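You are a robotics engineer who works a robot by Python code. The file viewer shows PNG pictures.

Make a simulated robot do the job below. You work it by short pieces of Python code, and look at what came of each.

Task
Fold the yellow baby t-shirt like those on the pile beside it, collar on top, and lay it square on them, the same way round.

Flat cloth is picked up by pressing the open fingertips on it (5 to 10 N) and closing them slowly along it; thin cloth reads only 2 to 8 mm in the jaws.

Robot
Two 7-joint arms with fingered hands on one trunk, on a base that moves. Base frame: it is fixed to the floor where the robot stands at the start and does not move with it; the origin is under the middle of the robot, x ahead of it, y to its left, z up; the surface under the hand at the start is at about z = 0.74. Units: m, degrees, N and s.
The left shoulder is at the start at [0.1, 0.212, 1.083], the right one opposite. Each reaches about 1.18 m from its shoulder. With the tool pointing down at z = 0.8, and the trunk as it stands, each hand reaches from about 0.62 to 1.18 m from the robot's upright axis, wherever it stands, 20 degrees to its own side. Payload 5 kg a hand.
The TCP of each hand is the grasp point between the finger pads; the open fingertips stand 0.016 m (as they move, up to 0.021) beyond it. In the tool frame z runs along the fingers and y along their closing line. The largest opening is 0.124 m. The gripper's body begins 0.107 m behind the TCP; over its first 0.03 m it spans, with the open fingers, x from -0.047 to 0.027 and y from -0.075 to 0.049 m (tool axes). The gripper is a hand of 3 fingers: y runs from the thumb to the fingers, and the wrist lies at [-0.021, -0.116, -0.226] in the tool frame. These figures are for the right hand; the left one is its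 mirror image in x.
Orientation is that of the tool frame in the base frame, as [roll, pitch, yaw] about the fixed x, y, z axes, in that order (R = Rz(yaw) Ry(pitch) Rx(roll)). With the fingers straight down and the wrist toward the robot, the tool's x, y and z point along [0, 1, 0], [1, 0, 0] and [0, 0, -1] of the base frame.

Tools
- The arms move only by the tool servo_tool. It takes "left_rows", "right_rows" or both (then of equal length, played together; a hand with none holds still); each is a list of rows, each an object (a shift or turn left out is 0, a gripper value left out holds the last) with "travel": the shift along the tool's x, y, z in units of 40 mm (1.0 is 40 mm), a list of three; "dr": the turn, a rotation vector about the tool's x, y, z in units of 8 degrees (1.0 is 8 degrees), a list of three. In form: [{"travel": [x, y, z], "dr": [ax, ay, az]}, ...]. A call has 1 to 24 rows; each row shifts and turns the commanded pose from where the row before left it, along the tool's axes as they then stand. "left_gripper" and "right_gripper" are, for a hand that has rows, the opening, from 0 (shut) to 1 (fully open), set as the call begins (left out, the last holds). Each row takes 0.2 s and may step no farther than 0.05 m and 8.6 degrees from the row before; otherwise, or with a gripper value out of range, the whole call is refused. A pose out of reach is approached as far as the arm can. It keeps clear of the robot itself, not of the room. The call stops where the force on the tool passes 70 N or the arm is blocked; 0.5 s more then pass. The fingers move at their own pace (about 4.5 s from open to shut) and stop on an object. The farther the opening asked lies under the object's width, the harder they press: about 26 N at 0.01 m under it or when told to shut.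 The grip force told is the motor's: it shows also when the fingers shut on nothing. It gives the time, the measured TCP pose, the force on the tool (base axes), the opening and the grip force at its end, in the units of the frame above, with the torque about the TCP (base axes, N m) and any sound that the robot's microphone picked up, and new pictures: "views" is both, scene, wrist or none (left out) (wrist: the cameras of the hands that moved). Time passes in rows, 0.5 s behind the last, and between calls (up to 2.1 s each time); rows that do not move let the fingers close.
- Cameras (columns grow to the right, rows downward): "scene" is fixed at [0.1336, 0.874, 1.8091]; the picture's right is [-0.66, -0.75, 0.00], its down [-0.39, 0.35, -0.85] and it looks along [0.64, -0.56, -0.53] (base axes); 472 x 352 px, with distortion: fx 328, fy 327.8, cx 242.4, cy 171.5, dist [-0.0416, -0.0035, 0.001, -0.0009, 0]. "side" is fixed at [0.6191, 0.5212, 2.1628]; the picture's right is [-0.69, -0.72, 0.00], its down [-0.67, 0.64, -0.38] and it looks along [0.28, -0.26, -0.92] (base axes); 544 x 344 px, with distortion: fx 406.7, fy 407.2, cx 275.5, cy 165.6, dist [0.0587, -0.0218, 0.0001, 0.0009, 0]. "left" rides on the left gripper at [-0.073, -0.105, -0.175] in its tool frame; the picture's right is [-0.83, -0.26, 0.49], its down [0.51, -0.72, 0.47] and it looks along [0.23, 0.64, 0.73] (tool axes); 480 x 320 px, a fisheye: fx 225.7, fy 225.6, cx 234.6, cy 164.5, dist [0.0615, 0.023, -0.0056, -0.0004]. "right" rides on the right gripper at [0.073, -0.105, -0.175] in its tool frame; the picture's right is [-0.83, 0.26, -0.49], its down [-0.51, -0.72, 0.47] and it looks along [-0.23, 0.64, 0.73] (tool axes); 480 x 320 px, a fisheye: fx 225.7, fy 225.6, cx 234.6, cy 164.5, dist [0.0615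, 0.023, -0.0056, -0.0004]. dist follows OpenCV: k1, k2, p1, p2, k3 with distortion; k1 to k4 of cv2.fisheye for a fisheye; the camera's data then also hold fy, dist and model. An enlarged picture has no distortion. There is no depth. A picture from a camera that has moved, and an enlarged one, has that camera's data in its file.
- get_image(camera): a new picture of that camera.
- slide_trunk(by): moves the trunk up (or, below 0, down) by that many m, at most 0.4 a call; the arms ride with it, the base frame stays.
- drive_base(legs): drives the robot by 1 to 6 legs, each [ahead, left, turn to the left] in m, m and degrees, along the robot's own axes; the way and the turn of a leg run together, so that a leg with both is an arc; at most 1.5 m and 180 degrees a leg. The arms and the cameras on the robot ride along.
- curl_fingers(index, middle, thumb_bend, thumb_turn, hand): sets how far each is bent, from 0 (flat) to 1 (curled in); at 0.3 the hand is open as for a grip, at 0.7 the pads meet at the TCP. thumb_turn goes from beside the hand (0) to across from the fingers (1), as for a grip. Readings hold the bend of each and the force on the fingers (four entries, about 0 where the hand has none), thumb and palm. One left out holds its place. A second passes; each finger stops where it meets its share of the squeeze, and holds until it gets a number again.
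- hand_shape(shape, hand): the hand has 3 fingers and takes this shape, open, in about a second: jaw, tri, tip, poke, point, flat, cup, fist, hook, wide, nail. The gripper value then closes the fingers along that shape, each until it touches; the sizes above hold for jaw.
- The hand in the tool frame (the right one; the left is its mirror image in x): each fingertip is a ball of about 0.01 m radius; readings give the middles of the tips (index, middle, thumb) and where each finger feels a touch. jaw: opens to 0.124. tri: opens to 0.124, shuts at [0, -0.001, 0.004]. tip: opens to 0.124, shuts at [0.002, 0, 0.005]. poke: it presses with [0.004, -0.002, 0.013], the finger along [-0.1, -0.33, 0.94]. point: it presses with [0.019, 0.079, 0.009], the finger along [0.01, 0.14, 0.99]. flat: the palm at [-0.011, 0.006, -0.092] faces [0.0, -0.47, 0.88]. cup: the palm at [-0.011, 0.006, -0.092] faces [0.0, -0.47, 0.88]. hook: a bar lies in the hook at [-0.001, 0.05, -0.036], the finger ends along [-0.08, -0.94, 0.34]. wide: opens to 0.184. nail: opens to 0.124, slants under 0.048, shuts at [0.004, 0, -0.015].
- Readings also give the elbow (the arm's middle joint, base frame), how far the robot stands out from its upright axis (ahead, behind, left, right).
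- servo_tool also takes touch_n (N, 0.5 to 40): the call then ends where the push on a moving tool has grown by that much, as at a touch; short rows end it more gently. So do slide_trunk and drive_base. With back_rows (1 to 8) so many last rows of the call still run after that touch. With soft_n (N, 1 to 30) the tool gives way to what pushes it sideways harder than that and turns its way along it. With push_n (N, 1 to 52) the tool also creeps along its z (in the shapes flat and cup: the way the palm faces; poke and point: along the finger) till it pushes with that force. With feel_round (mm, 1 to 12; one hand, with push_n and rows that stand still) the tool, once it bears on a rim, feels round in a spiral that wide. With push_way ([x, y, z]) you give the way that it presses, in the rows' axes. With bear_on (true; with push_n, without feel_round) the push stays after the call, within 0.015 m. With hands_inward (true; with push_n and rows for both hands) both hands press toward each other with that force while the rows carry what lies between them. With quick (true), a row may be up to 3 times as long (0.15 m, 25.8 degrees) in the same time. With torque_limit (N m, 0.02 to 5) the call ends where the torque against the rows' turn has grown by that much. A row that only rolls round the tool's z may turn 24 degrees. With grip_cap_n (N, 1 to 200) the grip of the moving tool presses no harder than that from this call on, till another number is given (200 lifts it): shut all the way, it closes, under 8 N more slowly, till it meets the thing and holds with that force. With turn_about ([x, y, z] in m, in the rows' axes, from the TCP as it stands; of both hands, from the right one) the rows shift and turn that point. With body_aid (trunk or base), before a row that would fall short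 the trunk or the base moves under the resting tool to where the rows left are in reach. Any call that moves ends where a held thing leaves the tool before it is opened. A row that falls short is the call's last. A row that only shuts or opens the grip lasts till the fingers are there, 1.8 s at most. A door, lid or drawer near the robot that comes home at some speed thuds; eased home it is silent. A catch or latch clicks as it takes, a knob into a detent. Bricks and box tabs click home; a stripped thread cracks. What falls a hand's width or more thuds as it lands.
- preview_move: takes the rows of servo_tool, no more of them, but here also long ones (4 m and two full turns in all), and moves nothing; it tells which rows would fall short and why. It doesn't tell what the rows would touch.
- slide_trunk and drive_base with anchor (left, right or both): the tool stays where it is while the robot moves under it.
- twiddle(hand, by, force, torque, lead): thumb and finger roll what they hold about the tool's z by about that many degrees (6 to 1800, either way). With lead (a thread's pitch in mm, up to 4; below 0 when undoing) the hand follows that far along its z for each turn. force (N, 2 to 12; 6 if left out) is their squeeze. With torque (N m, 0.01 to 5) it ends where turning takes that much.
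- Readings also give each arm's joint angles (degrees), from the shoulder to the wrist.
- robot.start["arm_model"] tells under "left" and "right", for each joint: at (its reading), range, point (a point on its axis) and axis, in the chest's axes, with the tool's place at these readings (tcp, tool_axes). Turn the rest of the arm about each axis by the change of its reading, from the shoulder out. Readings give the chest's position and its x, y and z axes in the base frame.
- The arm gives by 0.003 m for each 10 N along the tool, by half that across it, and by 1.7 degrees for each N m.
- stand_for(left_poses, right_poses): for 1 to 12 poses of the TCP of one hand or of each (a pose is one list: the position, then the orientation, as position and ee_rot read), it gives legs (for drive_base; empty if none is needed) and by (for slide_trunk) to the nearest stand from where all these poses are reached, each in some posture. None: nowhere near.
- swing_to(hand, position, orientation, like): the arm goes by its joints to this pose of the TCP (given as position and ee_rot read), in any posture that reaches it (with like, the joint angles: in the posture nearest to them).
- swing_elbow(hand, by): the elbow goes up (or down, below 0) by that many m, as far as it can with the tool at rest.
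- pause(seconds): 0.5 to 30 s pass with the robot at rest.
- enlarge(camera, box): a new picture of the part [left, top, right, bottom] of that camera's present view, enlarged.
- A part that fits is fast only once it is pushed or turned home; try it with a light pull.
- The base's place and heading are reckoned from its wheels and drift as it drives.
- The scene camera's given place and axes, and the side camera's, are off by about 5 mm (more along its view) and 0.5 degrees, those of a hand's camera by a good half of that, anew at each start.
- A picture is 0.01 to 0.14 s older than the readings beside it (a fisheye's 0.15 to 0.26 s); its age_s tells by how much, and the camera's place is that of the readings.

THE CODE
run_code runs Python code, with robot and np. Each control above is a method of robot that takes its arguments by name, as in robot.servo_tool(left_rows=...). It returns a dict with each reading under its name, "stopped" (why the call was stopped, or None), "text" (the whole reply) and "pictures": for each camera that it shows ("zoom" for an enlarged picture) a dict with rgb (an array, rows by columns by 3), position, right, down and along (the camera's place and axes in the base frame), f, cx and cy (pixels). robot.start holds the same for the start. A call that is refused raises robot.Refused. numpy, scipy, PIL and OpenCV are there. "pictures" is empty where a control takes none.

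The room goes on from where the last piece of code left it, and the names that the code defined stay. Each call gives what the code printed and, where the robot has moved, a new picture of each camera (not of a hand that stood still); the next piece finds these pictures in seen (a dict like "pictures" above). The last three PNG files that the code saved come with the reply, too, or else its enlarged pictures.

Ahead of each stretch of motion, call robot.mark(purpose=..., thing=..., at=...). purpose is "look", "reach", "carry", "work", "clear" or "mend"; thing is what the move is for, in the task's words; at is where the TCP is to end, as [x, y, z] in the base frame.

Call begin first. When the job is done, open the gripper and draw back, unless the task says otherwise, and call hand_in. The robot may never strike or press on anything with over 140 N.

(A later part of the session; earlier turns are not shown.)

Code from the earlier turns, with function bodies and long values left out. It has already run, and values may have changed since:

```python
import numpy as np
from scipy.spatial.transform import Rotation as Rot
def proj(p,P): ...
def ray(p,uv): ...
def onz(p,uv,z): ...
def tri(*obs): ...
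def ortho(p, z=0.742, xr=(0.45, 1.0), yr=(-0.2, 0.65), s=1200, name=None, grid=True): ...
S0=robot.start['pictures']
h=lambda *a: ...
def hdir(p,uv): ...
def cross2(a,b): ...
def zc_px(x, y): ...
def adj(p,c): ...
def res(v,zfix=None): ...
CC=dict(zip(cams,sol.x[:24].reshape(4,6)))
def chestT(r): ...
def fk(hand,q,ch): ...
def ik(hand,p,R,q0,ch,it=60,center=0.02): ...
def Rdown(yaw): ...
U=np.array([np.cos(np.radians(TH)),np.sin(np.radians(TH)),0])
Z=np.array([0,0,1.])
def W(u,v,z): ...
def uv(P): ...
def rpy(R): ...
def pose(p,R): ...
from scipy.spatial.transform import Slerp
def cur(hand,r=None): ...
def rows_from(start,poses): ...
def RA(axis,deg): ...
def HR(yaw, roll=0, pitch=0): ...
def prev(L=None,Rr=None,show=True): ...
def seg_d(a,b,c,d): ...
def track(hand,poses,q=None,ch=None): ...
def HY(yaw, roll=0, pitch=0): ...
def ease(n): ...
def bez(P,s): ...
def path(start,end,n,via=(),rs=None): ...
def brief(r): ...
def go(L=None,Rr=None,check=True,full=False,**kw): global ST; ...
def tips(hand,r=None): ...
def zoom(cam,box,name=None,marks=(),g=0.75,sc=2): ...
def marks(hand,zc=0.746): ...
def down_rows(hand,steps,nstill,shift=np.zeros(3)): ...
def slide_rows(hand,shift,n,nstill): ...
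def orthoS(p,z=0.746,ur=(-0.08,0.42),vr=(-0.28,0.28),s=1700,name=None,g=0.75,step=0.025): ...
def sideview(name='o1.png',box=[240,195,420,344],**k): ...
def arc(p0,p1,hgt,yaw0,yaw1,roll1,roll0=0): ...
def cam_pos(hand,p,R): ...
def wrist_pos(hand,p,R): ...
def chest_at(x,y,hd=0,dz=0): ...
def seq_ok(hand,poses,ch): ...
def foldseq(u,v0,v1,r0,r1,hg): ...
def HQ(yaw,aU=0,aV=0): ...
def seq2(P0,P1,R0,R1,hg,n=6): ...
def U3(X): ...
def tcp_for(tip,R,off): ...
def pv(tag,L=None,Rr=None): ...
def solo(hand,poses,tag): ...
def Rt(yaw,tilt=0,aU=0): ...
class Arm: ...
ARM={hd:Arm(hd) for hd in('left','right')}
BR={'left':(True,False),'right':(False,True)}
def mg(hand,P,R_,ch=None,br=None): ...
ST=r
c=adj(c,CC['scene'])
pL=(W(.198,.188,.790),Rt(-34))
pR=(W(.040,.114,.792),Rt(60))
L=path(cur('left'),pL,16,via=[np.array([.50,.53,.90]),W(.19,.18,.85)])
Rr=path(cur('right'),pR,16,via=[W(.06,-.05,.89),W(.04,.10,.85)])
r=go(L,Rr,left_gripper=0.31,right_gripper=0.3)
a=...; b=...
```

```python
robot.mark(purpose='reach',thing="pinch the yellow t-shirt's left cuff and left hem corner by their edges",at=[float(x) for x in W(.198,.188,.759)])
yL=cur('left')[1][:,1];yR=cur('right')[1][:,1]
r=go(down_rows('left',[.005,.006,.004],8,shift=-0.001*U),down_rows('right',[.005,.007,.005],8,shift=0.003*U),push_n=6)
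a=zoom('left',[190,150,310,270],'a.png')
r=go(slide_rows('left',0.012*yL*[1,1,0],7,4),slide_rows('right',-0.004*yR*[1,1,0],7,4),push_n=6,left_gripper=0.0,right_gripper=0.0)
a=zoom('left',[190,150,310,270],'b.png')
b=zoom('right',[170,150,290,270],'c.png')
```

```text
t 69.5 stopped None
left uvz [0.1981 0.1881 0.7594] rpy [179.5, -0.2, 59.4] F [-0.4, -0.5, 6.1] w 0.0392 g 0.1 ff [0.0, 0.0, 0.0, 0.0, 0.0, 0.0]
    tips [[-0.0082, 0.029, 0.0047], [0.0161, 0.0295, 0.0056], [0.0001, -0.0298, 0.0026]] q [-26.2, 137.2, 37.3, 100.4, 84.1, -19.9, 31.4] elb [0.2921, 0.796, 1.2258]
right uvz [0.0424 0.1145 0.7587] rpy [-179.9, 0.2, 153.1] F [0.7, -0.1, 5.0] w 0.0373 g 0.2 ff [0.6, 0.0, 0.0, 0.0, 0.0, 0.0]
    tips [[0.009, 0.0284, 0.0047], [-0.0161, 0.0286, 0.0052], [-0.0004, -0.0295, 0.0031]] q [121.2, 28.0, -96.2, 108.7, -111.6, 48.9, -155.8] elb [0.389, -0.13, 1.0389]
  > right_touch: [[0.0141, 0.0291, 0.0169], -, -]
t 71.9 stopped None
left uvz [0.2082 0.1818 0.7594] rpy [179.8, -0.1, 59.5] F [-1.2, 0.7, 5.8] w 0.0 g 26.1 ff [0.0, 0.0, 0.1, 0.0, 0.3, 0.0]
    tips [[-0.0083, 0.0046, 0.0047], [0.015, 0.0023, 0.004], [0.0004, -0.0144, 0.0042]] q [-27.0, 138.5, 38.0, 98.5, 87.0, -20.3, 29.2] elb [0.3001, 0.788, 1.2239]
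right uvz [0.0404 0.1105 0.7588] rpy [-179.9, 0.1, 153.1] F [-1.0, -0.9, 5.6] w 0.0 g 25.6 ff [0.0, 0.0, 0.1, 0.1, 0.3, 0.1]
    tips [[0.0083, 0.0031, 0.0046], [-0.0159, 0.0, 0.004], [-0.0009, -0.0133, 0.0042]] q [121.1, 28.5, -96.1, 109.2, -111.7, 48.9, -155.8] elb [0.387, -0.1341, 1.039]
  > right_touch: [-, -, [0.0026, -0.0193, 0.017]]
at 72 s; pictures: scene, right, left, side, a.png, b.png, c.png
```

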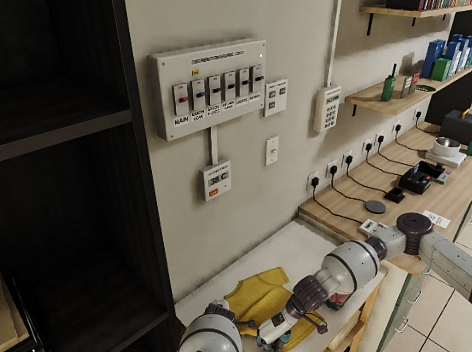

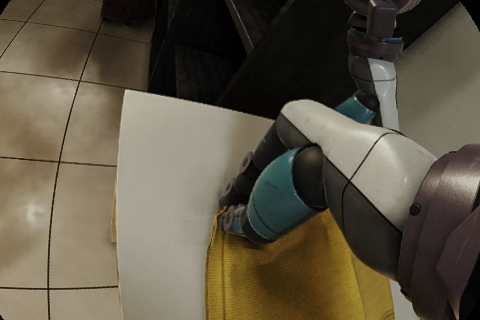

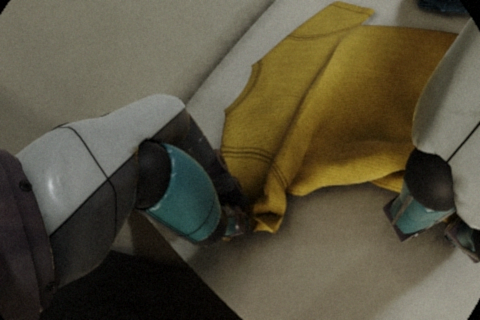

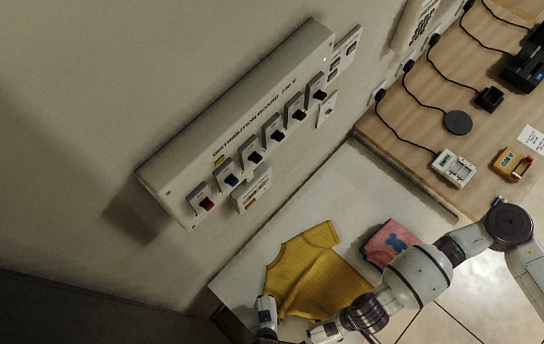

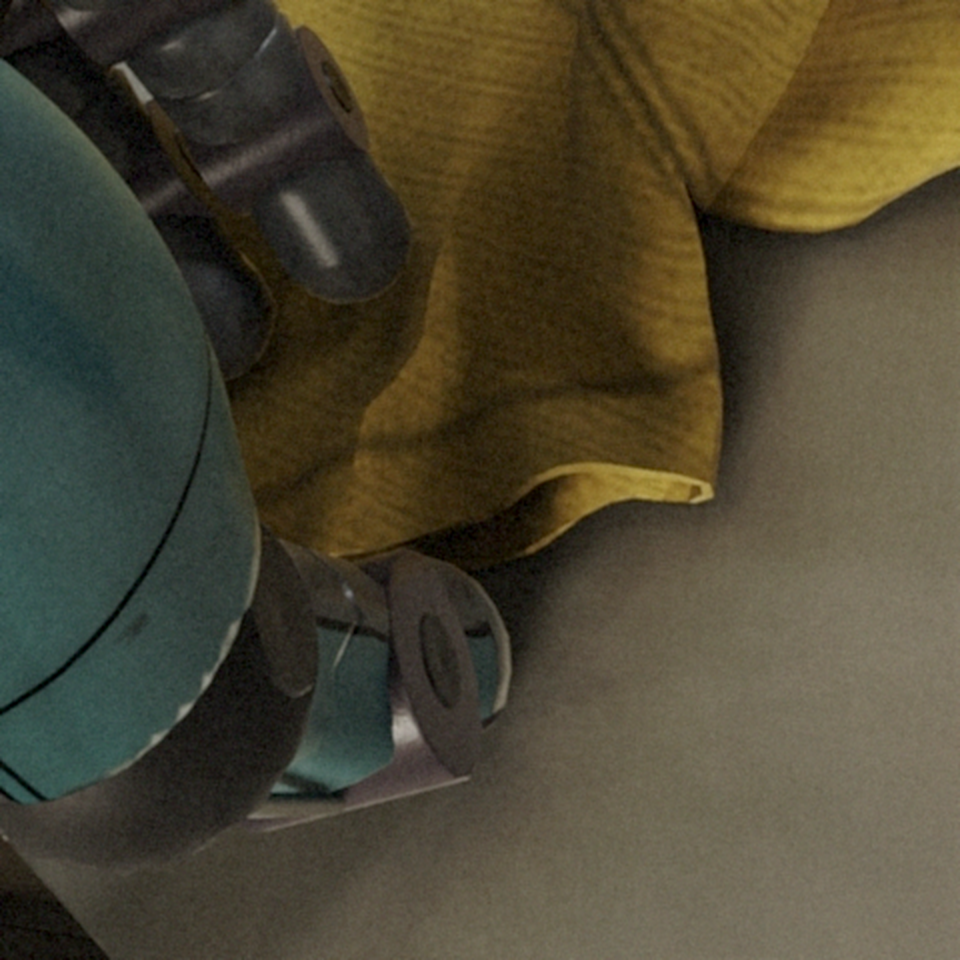

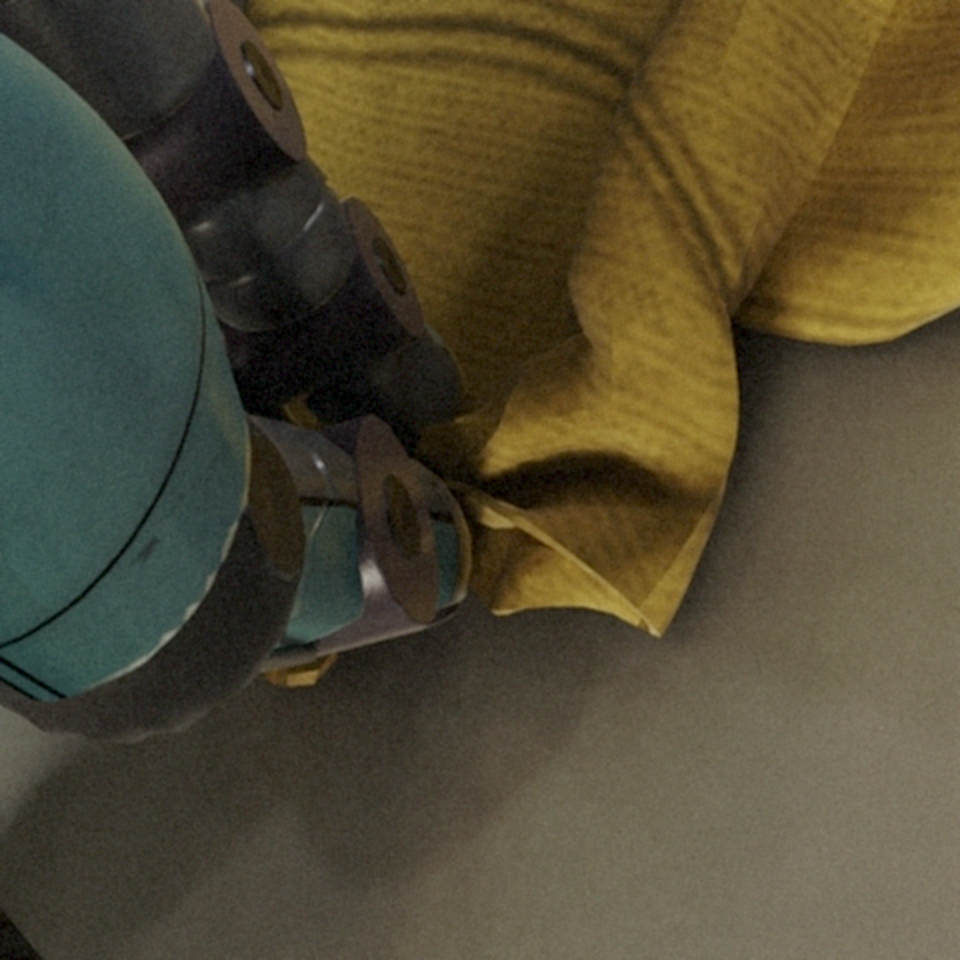

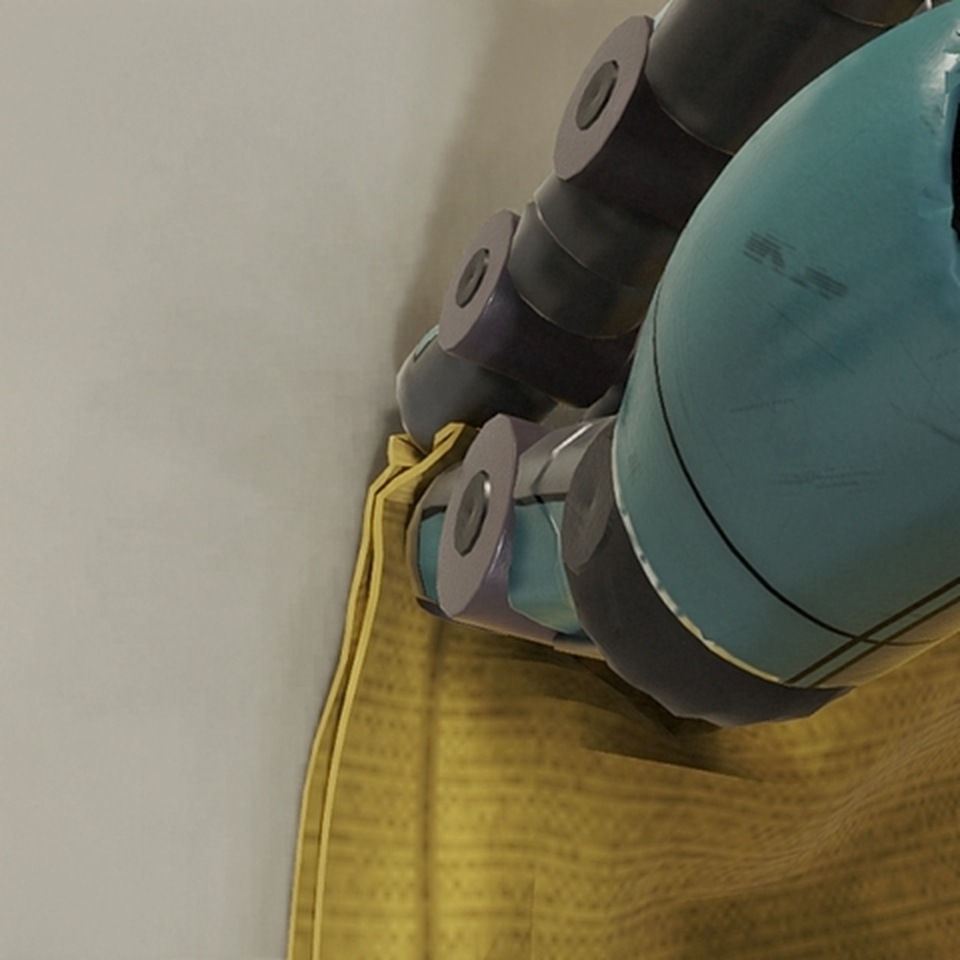

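```python
pL=(W(.245,.177,.778),Rt(-38));pR=(W(.015,.110,.773),Rt(62))
robot.mark(purpose='work',thing="stretch the yellow t-shirt's left side flat",at=[float(x) for x in pL[0]])
r=go(path(cur('left'),pL,8,via=[W(.212,.178,.782)]),path(cur('right'),pR,8,via=[W(.038,.11,.776)]))
if r:
    a=zoom('left',[190,60,420,290],'a.png')
    b=zoom('right',[150,130,340,320],'b.png')
    sideview()
```

```text
t 74.8 stopped stopped in row 8 (left hand): the arm was blocked (forearm on something outside); the commanded pose is now the measured one
left uvz [0.2327 0.1709 0.7792] rpy [179.9, 0.2, 54.4] F [3.5, 1.2, -1.1] w 0.0 g 26.0 ff [0.0, 0.1, 0.1, 0.1, 0.0, 0.0]
    tips [[-0.0079, 0.0052, 0.0047], [0.015, 0.0023, 0.004], [-0.0001, -0.0122, 0.0039]] q [-32.9, 137.4, 47.9, 92.1, 100.6, -26.2, 8.7] elb [0.3091, 0.792, 1.1929]
right uvz [0.011  0.11   0.7733] rpy [179.5, 0.2, 154.8] F [-0.1, -0.3, -0.1] w 0.0 g 26.2 ff [0.0, 0.0, 0.1, 0.0, 0.0, 0.0]
    tips [[0.0083, 0.0031, 0.0046], [-0.0159, 0.0, 0.004], [-0.0009, -0.0133, 0.0042]] q [121.3, 29.8, -95.6, 113.0, -112.0, 49.3, -155.0] elb [0.3827, -0.143, 1.0428]
  > stops so far: 1
  > stopped in row 8 (left hand): the arm was blocked (forearm on something outside); the commanded pose is now the measured one
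at 76 s; hardest press of base, trunk or arm so far: 72 N; pictures: scene, right, left, side, a.png, b.png, o1.png
```

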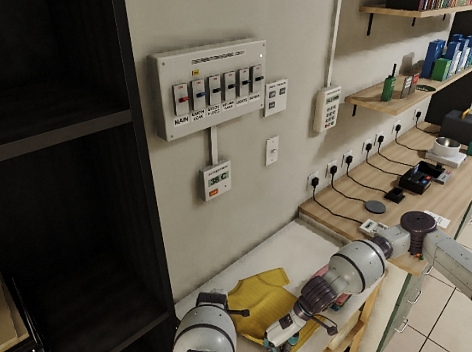

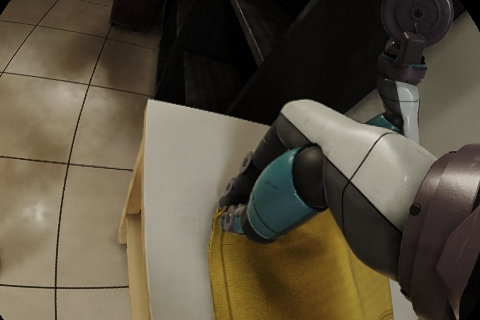

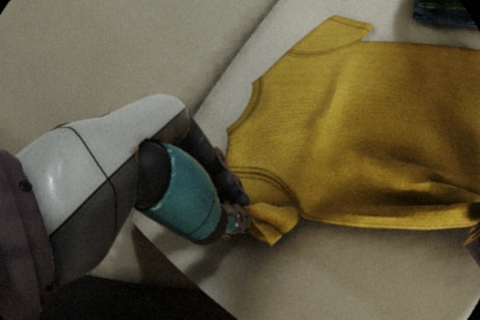

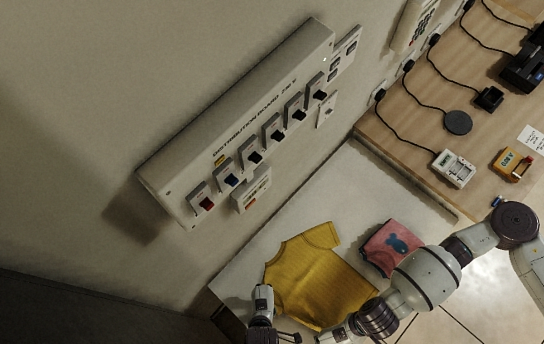

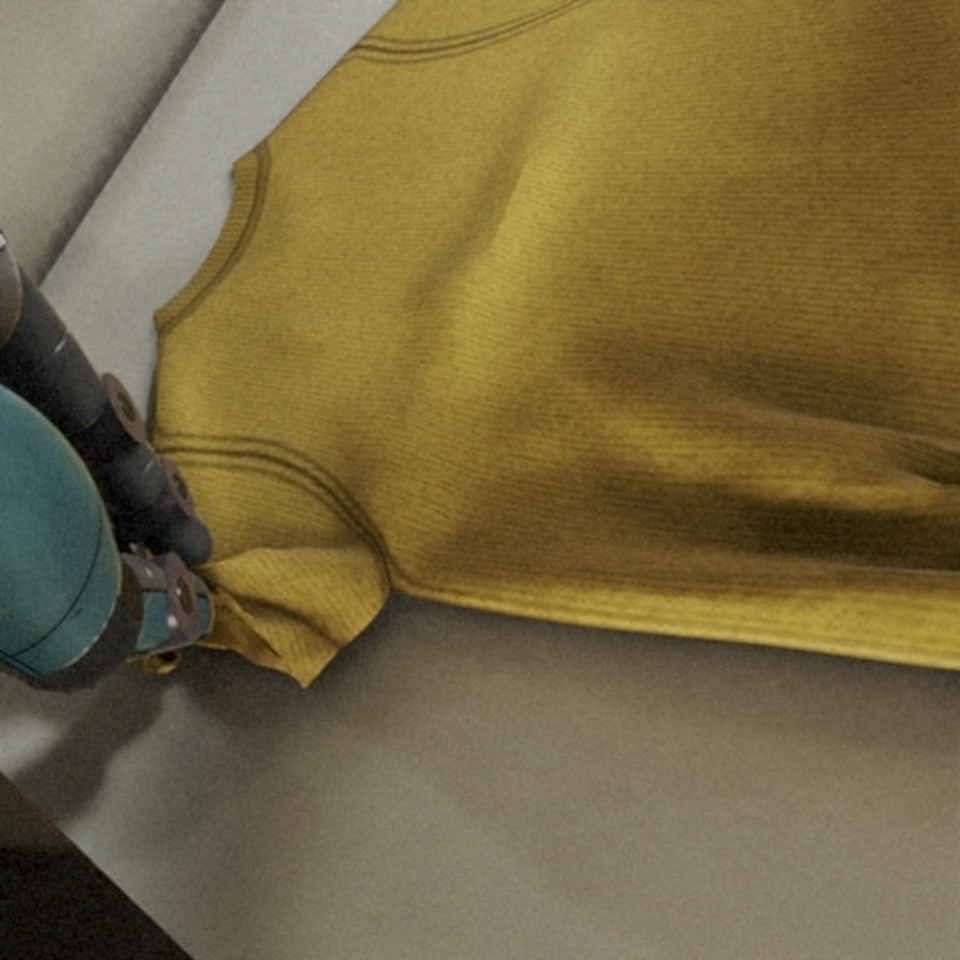

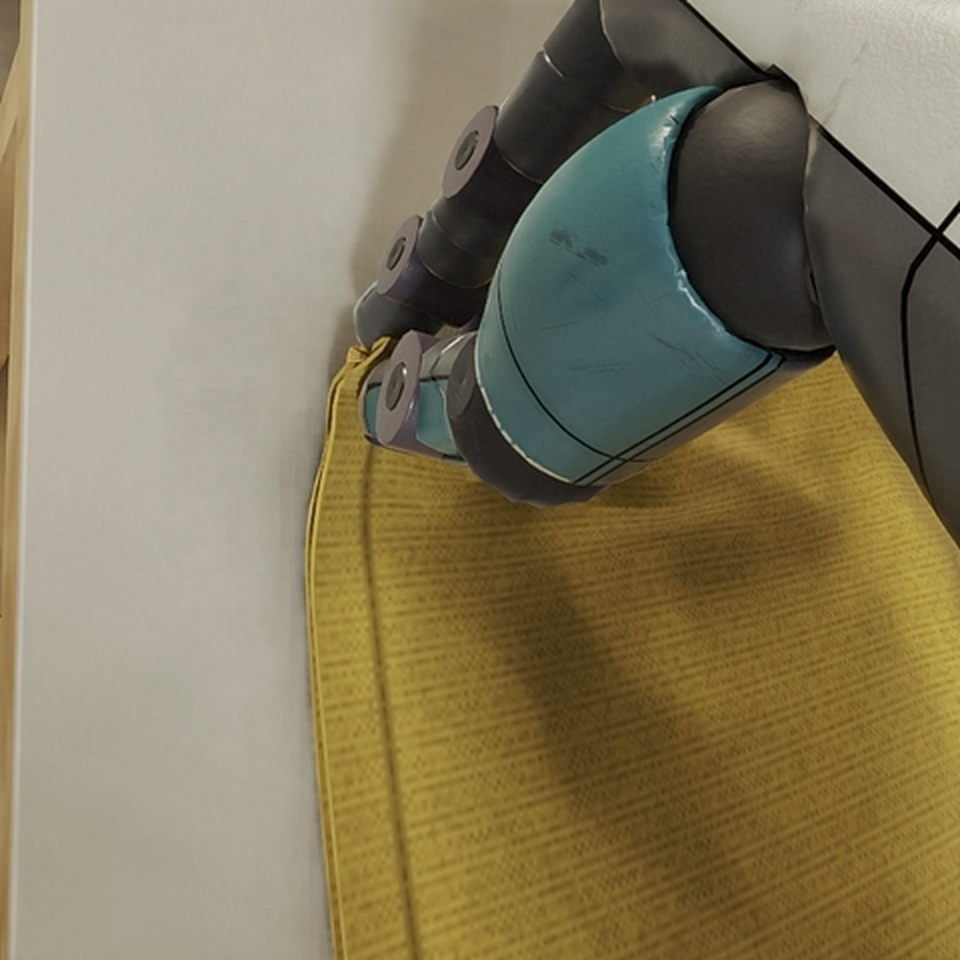

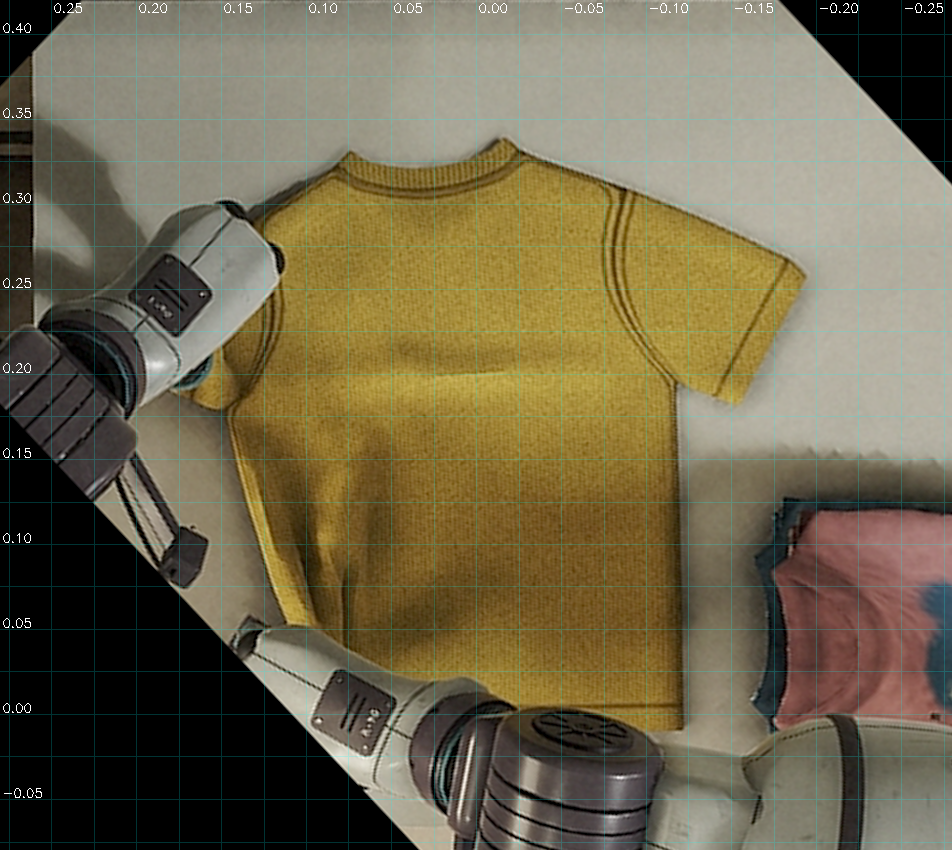

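```python
SH=(np.array([.615,.666]),np.array([.92,.65]))
def shelf_gap(q,ch):
    pts=fk('left',q,ch)[2];return seg_d(pts[4][:2],pts[5][:2],*SH)
print('gap now',shelf_gap(ST['left_joint angles'],chestT(ST)))
def foldpath(hand,p1,R1,hg,n,skew=1.0):
    p0,R0=cur(hand);sl=Slerp([0,1],Rot.from_matrix([R0,R1]));out=[]
    for s in ease(n):
        k=0.7*0.5*(1-np.cos(np.pi*s))+0.3*s
        out.append((p0+(p1-p0)*k+Z*hg*np.sin(np.pi*s),sl(s**skew).as_matrix()))
    return out
for yl,al in[(-55,40),(-70,30),(-80,25),(-70,15),(-60,5)]:
    L=foldpath('left',W(.235,.012,.778),Rt(yl,0,al),.06,18);Rr=foldpath('right',W(.012,.05,.772),Rt(62,0,24),.018,18)
    t=prev(L,Rr,show=False)['text'];print(yl,al,[l[:330] for l in t.split('\n') if 'fingertips' not in l])
```

```text
gap now 0.07035070545145682
-55 40 ['left hand would fall short: row 10, 11, 12, 13, 14, 15, 16, 17, 18 (row 10: joint 2 at its end (1 is at the shoulder); short by 0.004 m and 1.0 degrees; another posture of the arm reaches the last pose; with body_aid the robot looks for a place from which the rows are in reach)']
-70 30 ['left hand would fall short: row 11, 12, 13, 14, 15, 16, 17, 18 (row 11: joint 2 at its end (1 is at the shoulder); short by 0.012 m and 2.0 degrees; another posture of the arm reaches the last pose; with body_aid the robot looks for a place from which the rows are in reach)']
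-80 25 ['left hand would fall short: row 11, 12, 13, 14, 15, 16, 17, 18 (row 11: joint 2 at its end (1 is at the shoulder); short by 0.009 m and 2.0 degrees; another posture of the arm reaches the last pose; with body_aid the robot looks for a place from which the rows are in reach)']
-70 15 ['left hand would fall short: row 13, 14, 15, 16, 17, 18 (row 13: joint 2 at its end (1 is at the shoulder); short by 0.01 m and 2.0 degrees; another posture of the arm reaches the last pose; with body_aid the robot looks for a place from which the rows are in reach)']
-60 5 ['every row is in reach']
at 76 s; hardest press of base, trunk or arm so far: 72 N; pictures: scene, side
```

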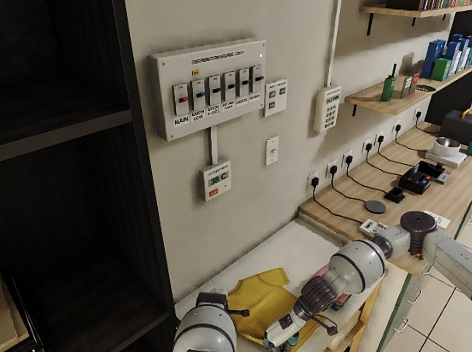

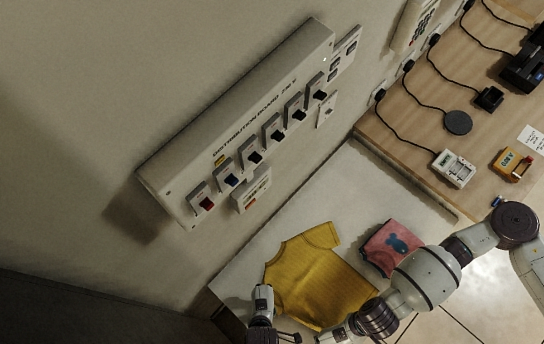

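```python
need={'left':{'apex':(W(.235,.10,.84),Rt(-50,0,15)),'sl':(W(.235,.012,.778),Rt(-60,0,35)),'hemR0':(W(.01,-.08,.76),Rt(-70)),'hemR1':(W(.01,.02,.78),Rt(-70,0,-25)),
 'half0':(W(.32,.09,.76),HQ(-20,-10)),'half1':(W(0.02,.09,.785),HQ(-20,-10,-25)),'c0':(W(0,0.04,.77),HQ(-10)),'c1':(W(.04,-.17,.82),HQ(-90))},
 'right':{'apex':(W(.012,.085,.79),Rt(62,0,10)),'hemL2':(W(.012,.05,.772),Rt(62,0,24)),'sl0':(W(.22,-.14,.76),Rt(45)),'sl1':(W(.22,.04,.79),Rt(45,0,-35)),
 'half0':(W(.32,-.02,.76),HQ(20,10)),'half1':(W(0.02,-.02,.785),HQ(20,10,-25)),'c0':(W(.17,0.04,.77),HQ(45)),'c1':(W(.04,-.33,.82),HQ(-45))}}
tab=[]
for bx in np.arange(-.25,.06,.05):
  for by in np.arange(-.05,.31,.05):
    for hdg in(-20,-10,0,10,20):
        ch=chest_at(bx,by,hdg);ms={hd+':'+n:ARM[hd].best(*ps,ch,BR[hd],zmin=0.99)[0] for hd in need for n,ps in need[hd].items()}
        v=sorted(ms.items(),key=lambda kv:kv[1]);tab.append((round(float(sum(min(x,10) for x in ms.values())),0),round(float(bx),2),round(float(by),2),hdg,[(k,round(x)) for k,x in v[:4]]))
tab.sort(key=lambda t:-t[0])
for t in tab[:14]:print(t)
```

```text
(159.0, -0.05, -0.05, 10, [('left:c0', 9), ('left:sl', 10), ('right:sl1', 12), ('left:half1', 12)])
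(154.0, -0.1, -0.05, 10, [('left:sl', 5), ('right:sl1', 9), ('left:half0', 11), ('left:hemR1', 13)])
(152.0, -0.1, 0.0, 10, [('left:sl', 2), ('left:c1', 10), ('left:half0', 11), ('right:half1', 12)])
(151.0, -0.1, 0.05, 0, [('left:c0', 6), ('left:half1', 6), ('right:sl1', 9), ('right:half1', 9)])
(149.0, -0.1, 0.0, 0, [('right:sl1', 1), ('left:c0', 8), ('left:half1', 10), ('right:half1', 12)])
(149.0, -0.05, 0.0, 10, [('left:c0', 6), ('left:sl', 6), ('left:half1', 8), ('right:c1', 9)])
(148.0, -0.15, 0.05, 0, [('right:sl1', 3), ('left:sl', 8), ('right:half1', 8), ('left:half1', 12)])
(145.0, -0.0, -0.05, 10, [('left:c0', 3), ('left:half1', 7), ('right:hemL2', 7), ('right:c1', 8)])
(143.0, -0.15, 0.0, 0, [('right:sl1', -7), ('right:half1', 11), ('left:sl', 11), ('right:sl0', 14)])
(142.0, -0.05, 0.0, 0, [('left:c0', 2), ('right:sl1', 5), ('left:half1', 5), ('right:half1', 12)])
(141.0, -0.15, 0.1, 0, [('right:half1', 3), ('left:sl', 4), ('right:sl1', 7), ('right:sl0', 9)])
(141.0, -0.1, 0.1, 0, [('left:half1', 3), ('left:c0', 5), ('right:half1', 5), ('left:sl', 8)])
(141.0, -0.05, -0.05, 0, [('right:sl1', -4), ('left:c0', 5), ('left:half1', 10), ('right:half1', 12)])
(140.0, -0.1, -0.05, 0, [('right:sl1', -10), ('left:c0', 11), ('right:half1', 12), ('left:half1', 14)])
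at 76 s; hardest press of base, trunk or arm so far: 72 N; pictures: none, as the robot has not moved
```

```python
pL=(W(.237,.108,.838),Rt(-50,0,10));pR=(W(.012,.088,.788),Rt(62,0,9))
robot.mark(purpose='work',thing="fold the yellow t-shirt's left side in",at=[float(x) for x in pL[0]])
r=go(path(cur('left'),pL,9,via=[W(.232,.145,.825)]),path(cur('right'),pR,9,via=[W(.012,.103,.786)]))
if r and not r['stopped']:
    print('gap',shelf_gap(ST['left_joint angles'],chestT(ST)))
    r=robot.drive_base(legs=[[0.05,-0.235,4]],anchor='both');ST=r;brief(r);print(r['robot x, y, heading'],'gap',shelf_gap(ST['left_joint angles'],chestT(ST)))
    a=zoom('left',[190,60,420,290],'a.png')
    b=zoom('right',[150,130,340,320],'b.png')
    sideview()
```

```text
t 77.7 stopped None
left uvz [0.2406 0.1073 0.8325] rpy [-172.1, -6.0, 42.7] F [-0.2, 0.0, -0.3] w 0.0 g 25.8 ff [0.1, 0.0, 0.0, 0.0, 0.0, 0.1]
    tips [[-0.0079, 0.0052, 0.0047], [0.0145, 0.001, 0.0034], [-0.0001, -0.0122, 0.0039]] q [-34.4, 143.4, 59.0, 88.3, 100.9, -42.8, -0.6] elb [0.3402, 0.747, 1.2]
right uvz [0.0164 0.0877 0.7843] rpy [172.2, -4.4, 155.1] F [-0.2, 0.4, 0.0] w 0.0 g 26.1 ff [0.0, 0.0, 0.0, 0.1, 0.0, 0.0]
    tips [[0.0083, 0.0031, 0.0046], [-0.0159, 0.0, 0.004], [-0.0009, -0.0133, 0.0042]] q [118.8, 36.3, -93.3, 115.1, -109.1, 41.6, -159.1] elb [0.355, -0.191, 1.029]
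  > stops so far: 1
gap 0.10279765633445469
t 83.3 stopped None
left uvz [0.2427 0.1016 0.8332] rpy [-172.0, -6.0, 42.3] F [-0.2, -0.2, -0.3] w 0.0 g 25.6 ff [0.0, 0.1, 0.0, 0.1, 0.0, 0.1]
    tips [[-0.0079, 0.0052, 0.0047], [0.0145, 0.001, 0.0034], [-0.0001, -0.0122, 0.0039]] q [-34.1, 126.4, 60.3, 90.4, 107.1, -47.3, -23.1] elb [0.271, 0.6439, 1.1701]
right uvz [0.0177 0.0839 0.784 ] rpy [172.3, -4.6, 154.8] F [-0.3, -0.1, -0.3] w 0.0 g 26.0 ff [0.0, 0.1, 0.1, 0.0, 0.0, 0.0]
    tips [[0.0083, 0.0031, 0.0046], [-0.0159, 0.0, 0.004], [-0.0009, -0.0133, 0.0042]] q [116.5, 13.6, -91.4, 107.1, -125.4, 50.6, -136.4] elb [0.4929, -0.212, 1.0021]
[-0.0929, 0.0398, 3.8] gap 0.15032574817582292
at 84 s; hardest press of base, trunk or arm so far: 72 N; pictures: scene, right, left, side, a.png, b.png, o1.png
```

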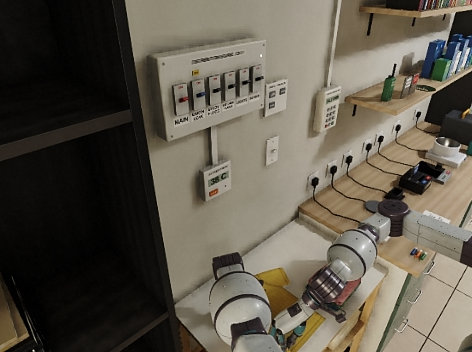

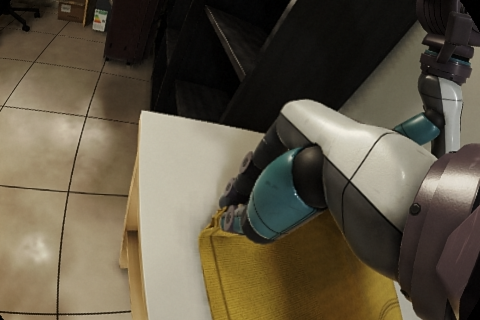

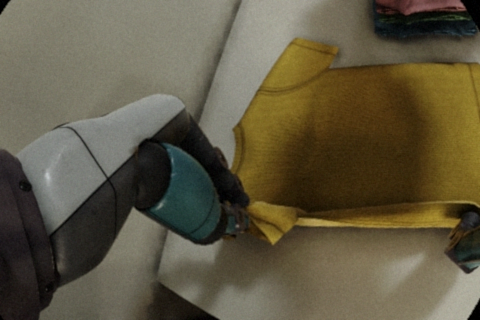

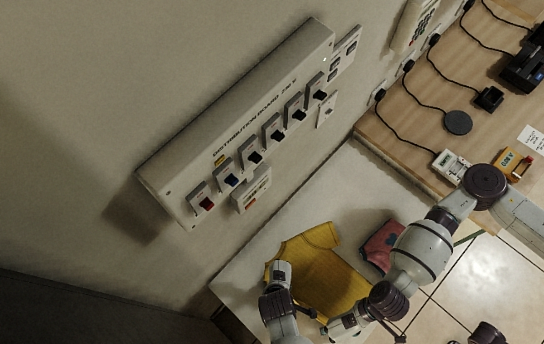

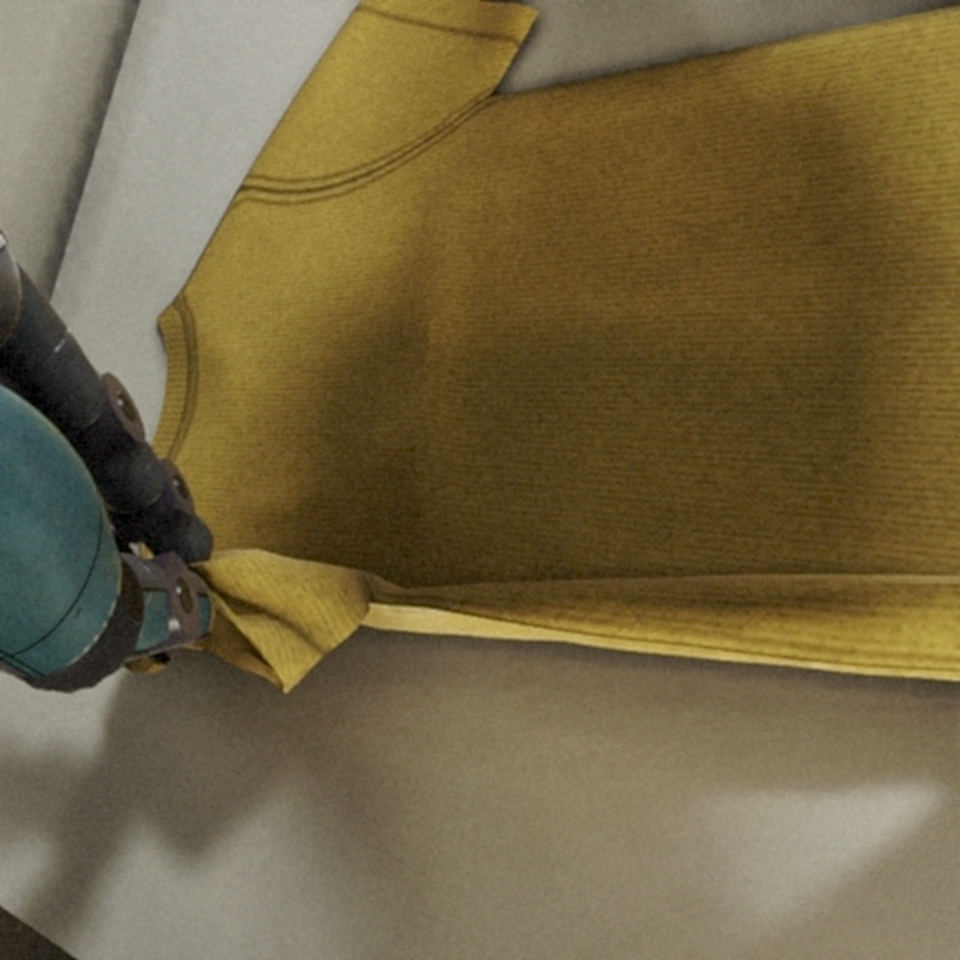

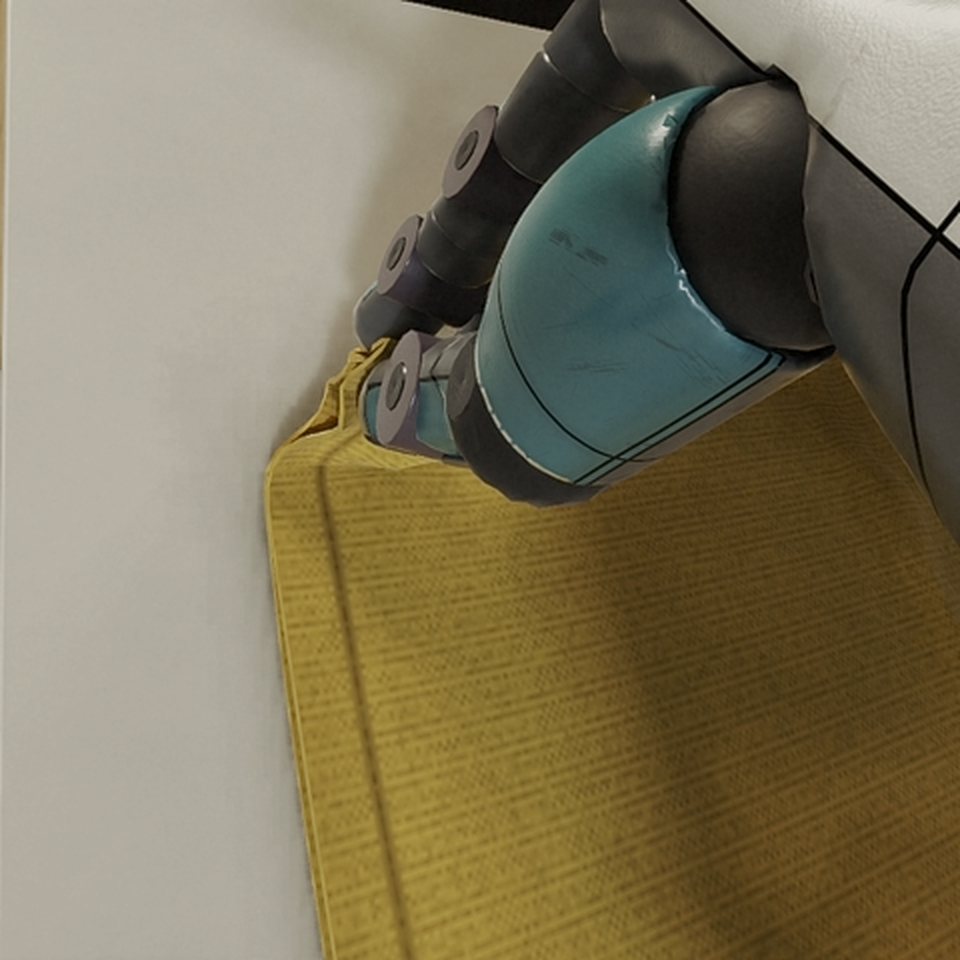

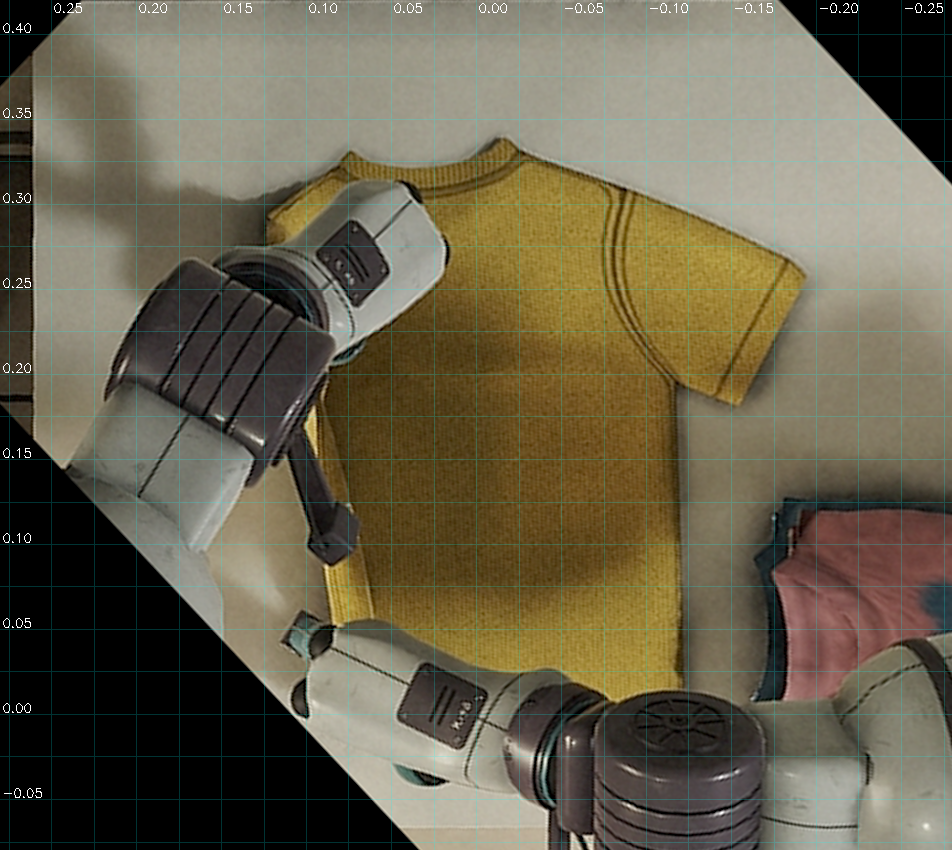

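```python
orthoS(b,name='o2.png',ur=(-0.05,0.2),vr=(-0.14,0.16),s=3000)
orthoS(seen['left'],name='o3.png')
def elbow_range(hand,P,R_):
    Q,E=ARM[hand].sols(P,R_,chestT(ST),n=180);rg=ARM[hand].rg;br=BR[hand]
    ok=(np.minimum(Q-rg[:,0],rg[:,1]-Q).min(1)>0)&((Q[:,1]>90)==br[0])&((Q[:,5]>0)==br[1])
    return (E[ok][:,2].min().round(2),E[ok][:,2].max().round(2)) if ok.any() else None
for yl,al in[(-60,45),(-60,35),(-70,30)]:
    L=path(cur('left'),(W(.24,.008,.780),Rt(yl,0,al)),12,via=[W(.241,.035,.835)]);Rr=path(cur('right'),(W(.012,.045,.772),Rt(62,0,26)),12,via=[W(.014,.06,.786)])
    pv('%d %d'%(yl,al),L,Rr)
print(elbow_range('right',*Rr[-1]),wrist_pos('right',*Rr[-1]))
```

```text
-60 45 ['every row is in reach']
-60 35 ['every row is in reach']
-70 30 ['every row is in reach']
(np.float64(0.65), np.float64(1.31)) [0.47182748 0.13737148 0.92590678]
at 84 s; hardest press of base, trunk or arm so far: 72 N; pictures: scene, side, o2.png, o3.png
```

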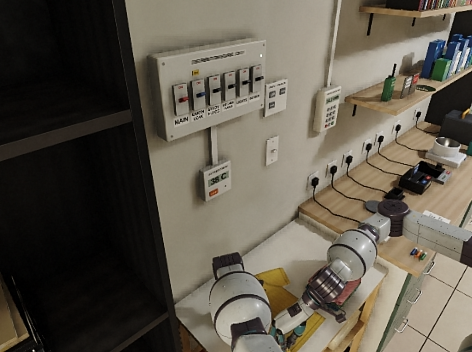

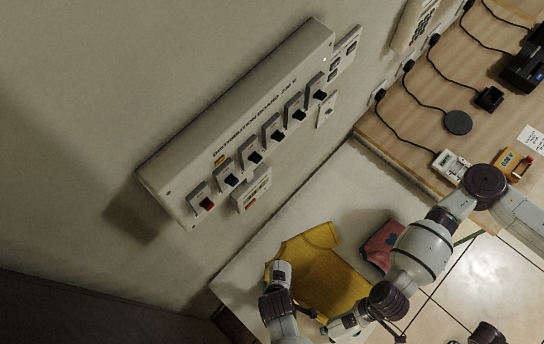

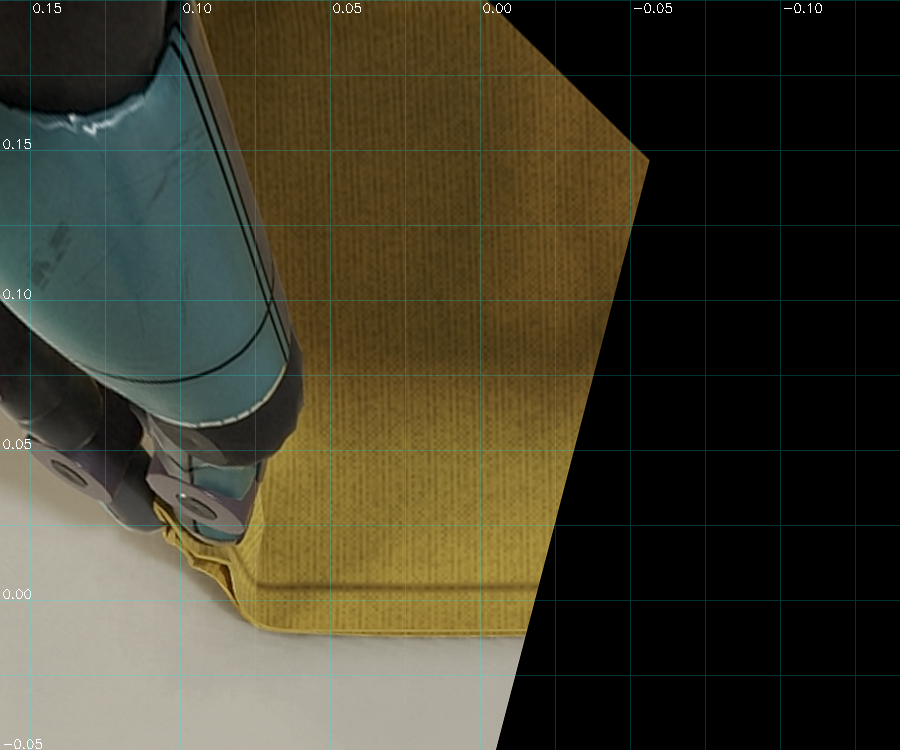

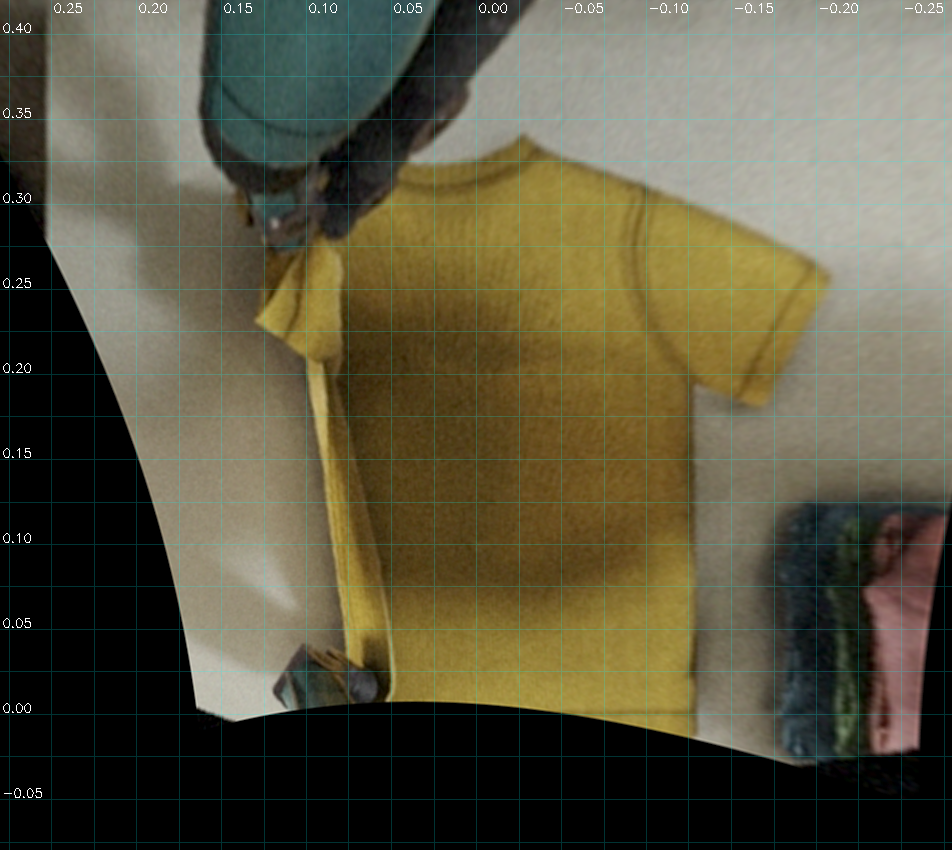

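```python
L=path(cur('left'),(W(.242,.002,.782),Rt(-62,0,44)),12,via=[W(.243,.03,.838)]);Rr=path(cur('right'),(W(.007,.044,.772),Rt(62,0,23)),12,via=[W(.012,.058,.786)])
robot.mark(purpose='work',thing="fold the yellow t-shirt's left side in",at=[float(x) for x in L[-1][0]])
r=go(L,Rr)
if r:
    a=zoom('left',[170,70,420,320],'a.png')
    b=zoom('right',[150,130,340,320],'b.png')
    sideview()
```

```text
t 87.1 stopped None
left uvz [0.2421 0.0017 0.7827] rpy [-139.5, -19.0, 23.9] F [-0.1, -0.3, -0.1] w 0.0 g 26.3 ff [0.0, 0.1, 0.0, 0.0, 0.0, 0.0]
    tips [[-0.0079, 0.0052, 0.0047], [0.0153, 0.0013, 0.0031], [-0.0001, -0.0122, 0.0039]] q [-40.8, 146.8, 63.2, 89.5, 81.1, -69.6, -10.2] elb [0.3929, 0.5199, 1.1609]
right uvz [0.0063 0.0431 0.7729] rpy [159.5, -10.5, 156.9] F [-0.5, 0.1, -0.2] w 0.0 g 26.5 ff [0.1, 0.1, 0.0, 0.0, 0.0, 0.0]
    tips [[0.0083, 0.0031, 0.0046], [-0.0159, 0.0, 0.004], [-0.0009, -0.0133, 0.0042]] q [107.3, 24.0, -88.5, 114.5, -136.3, 38.4, -134.2] elb [0.4591, -0.299, 0.9368]
  > stops so far: 1
at 87 s; hardest press of base, trunk or arm so far: 72 N; pictures: scene, right, left, side, a.png, b.png, o1.png
```

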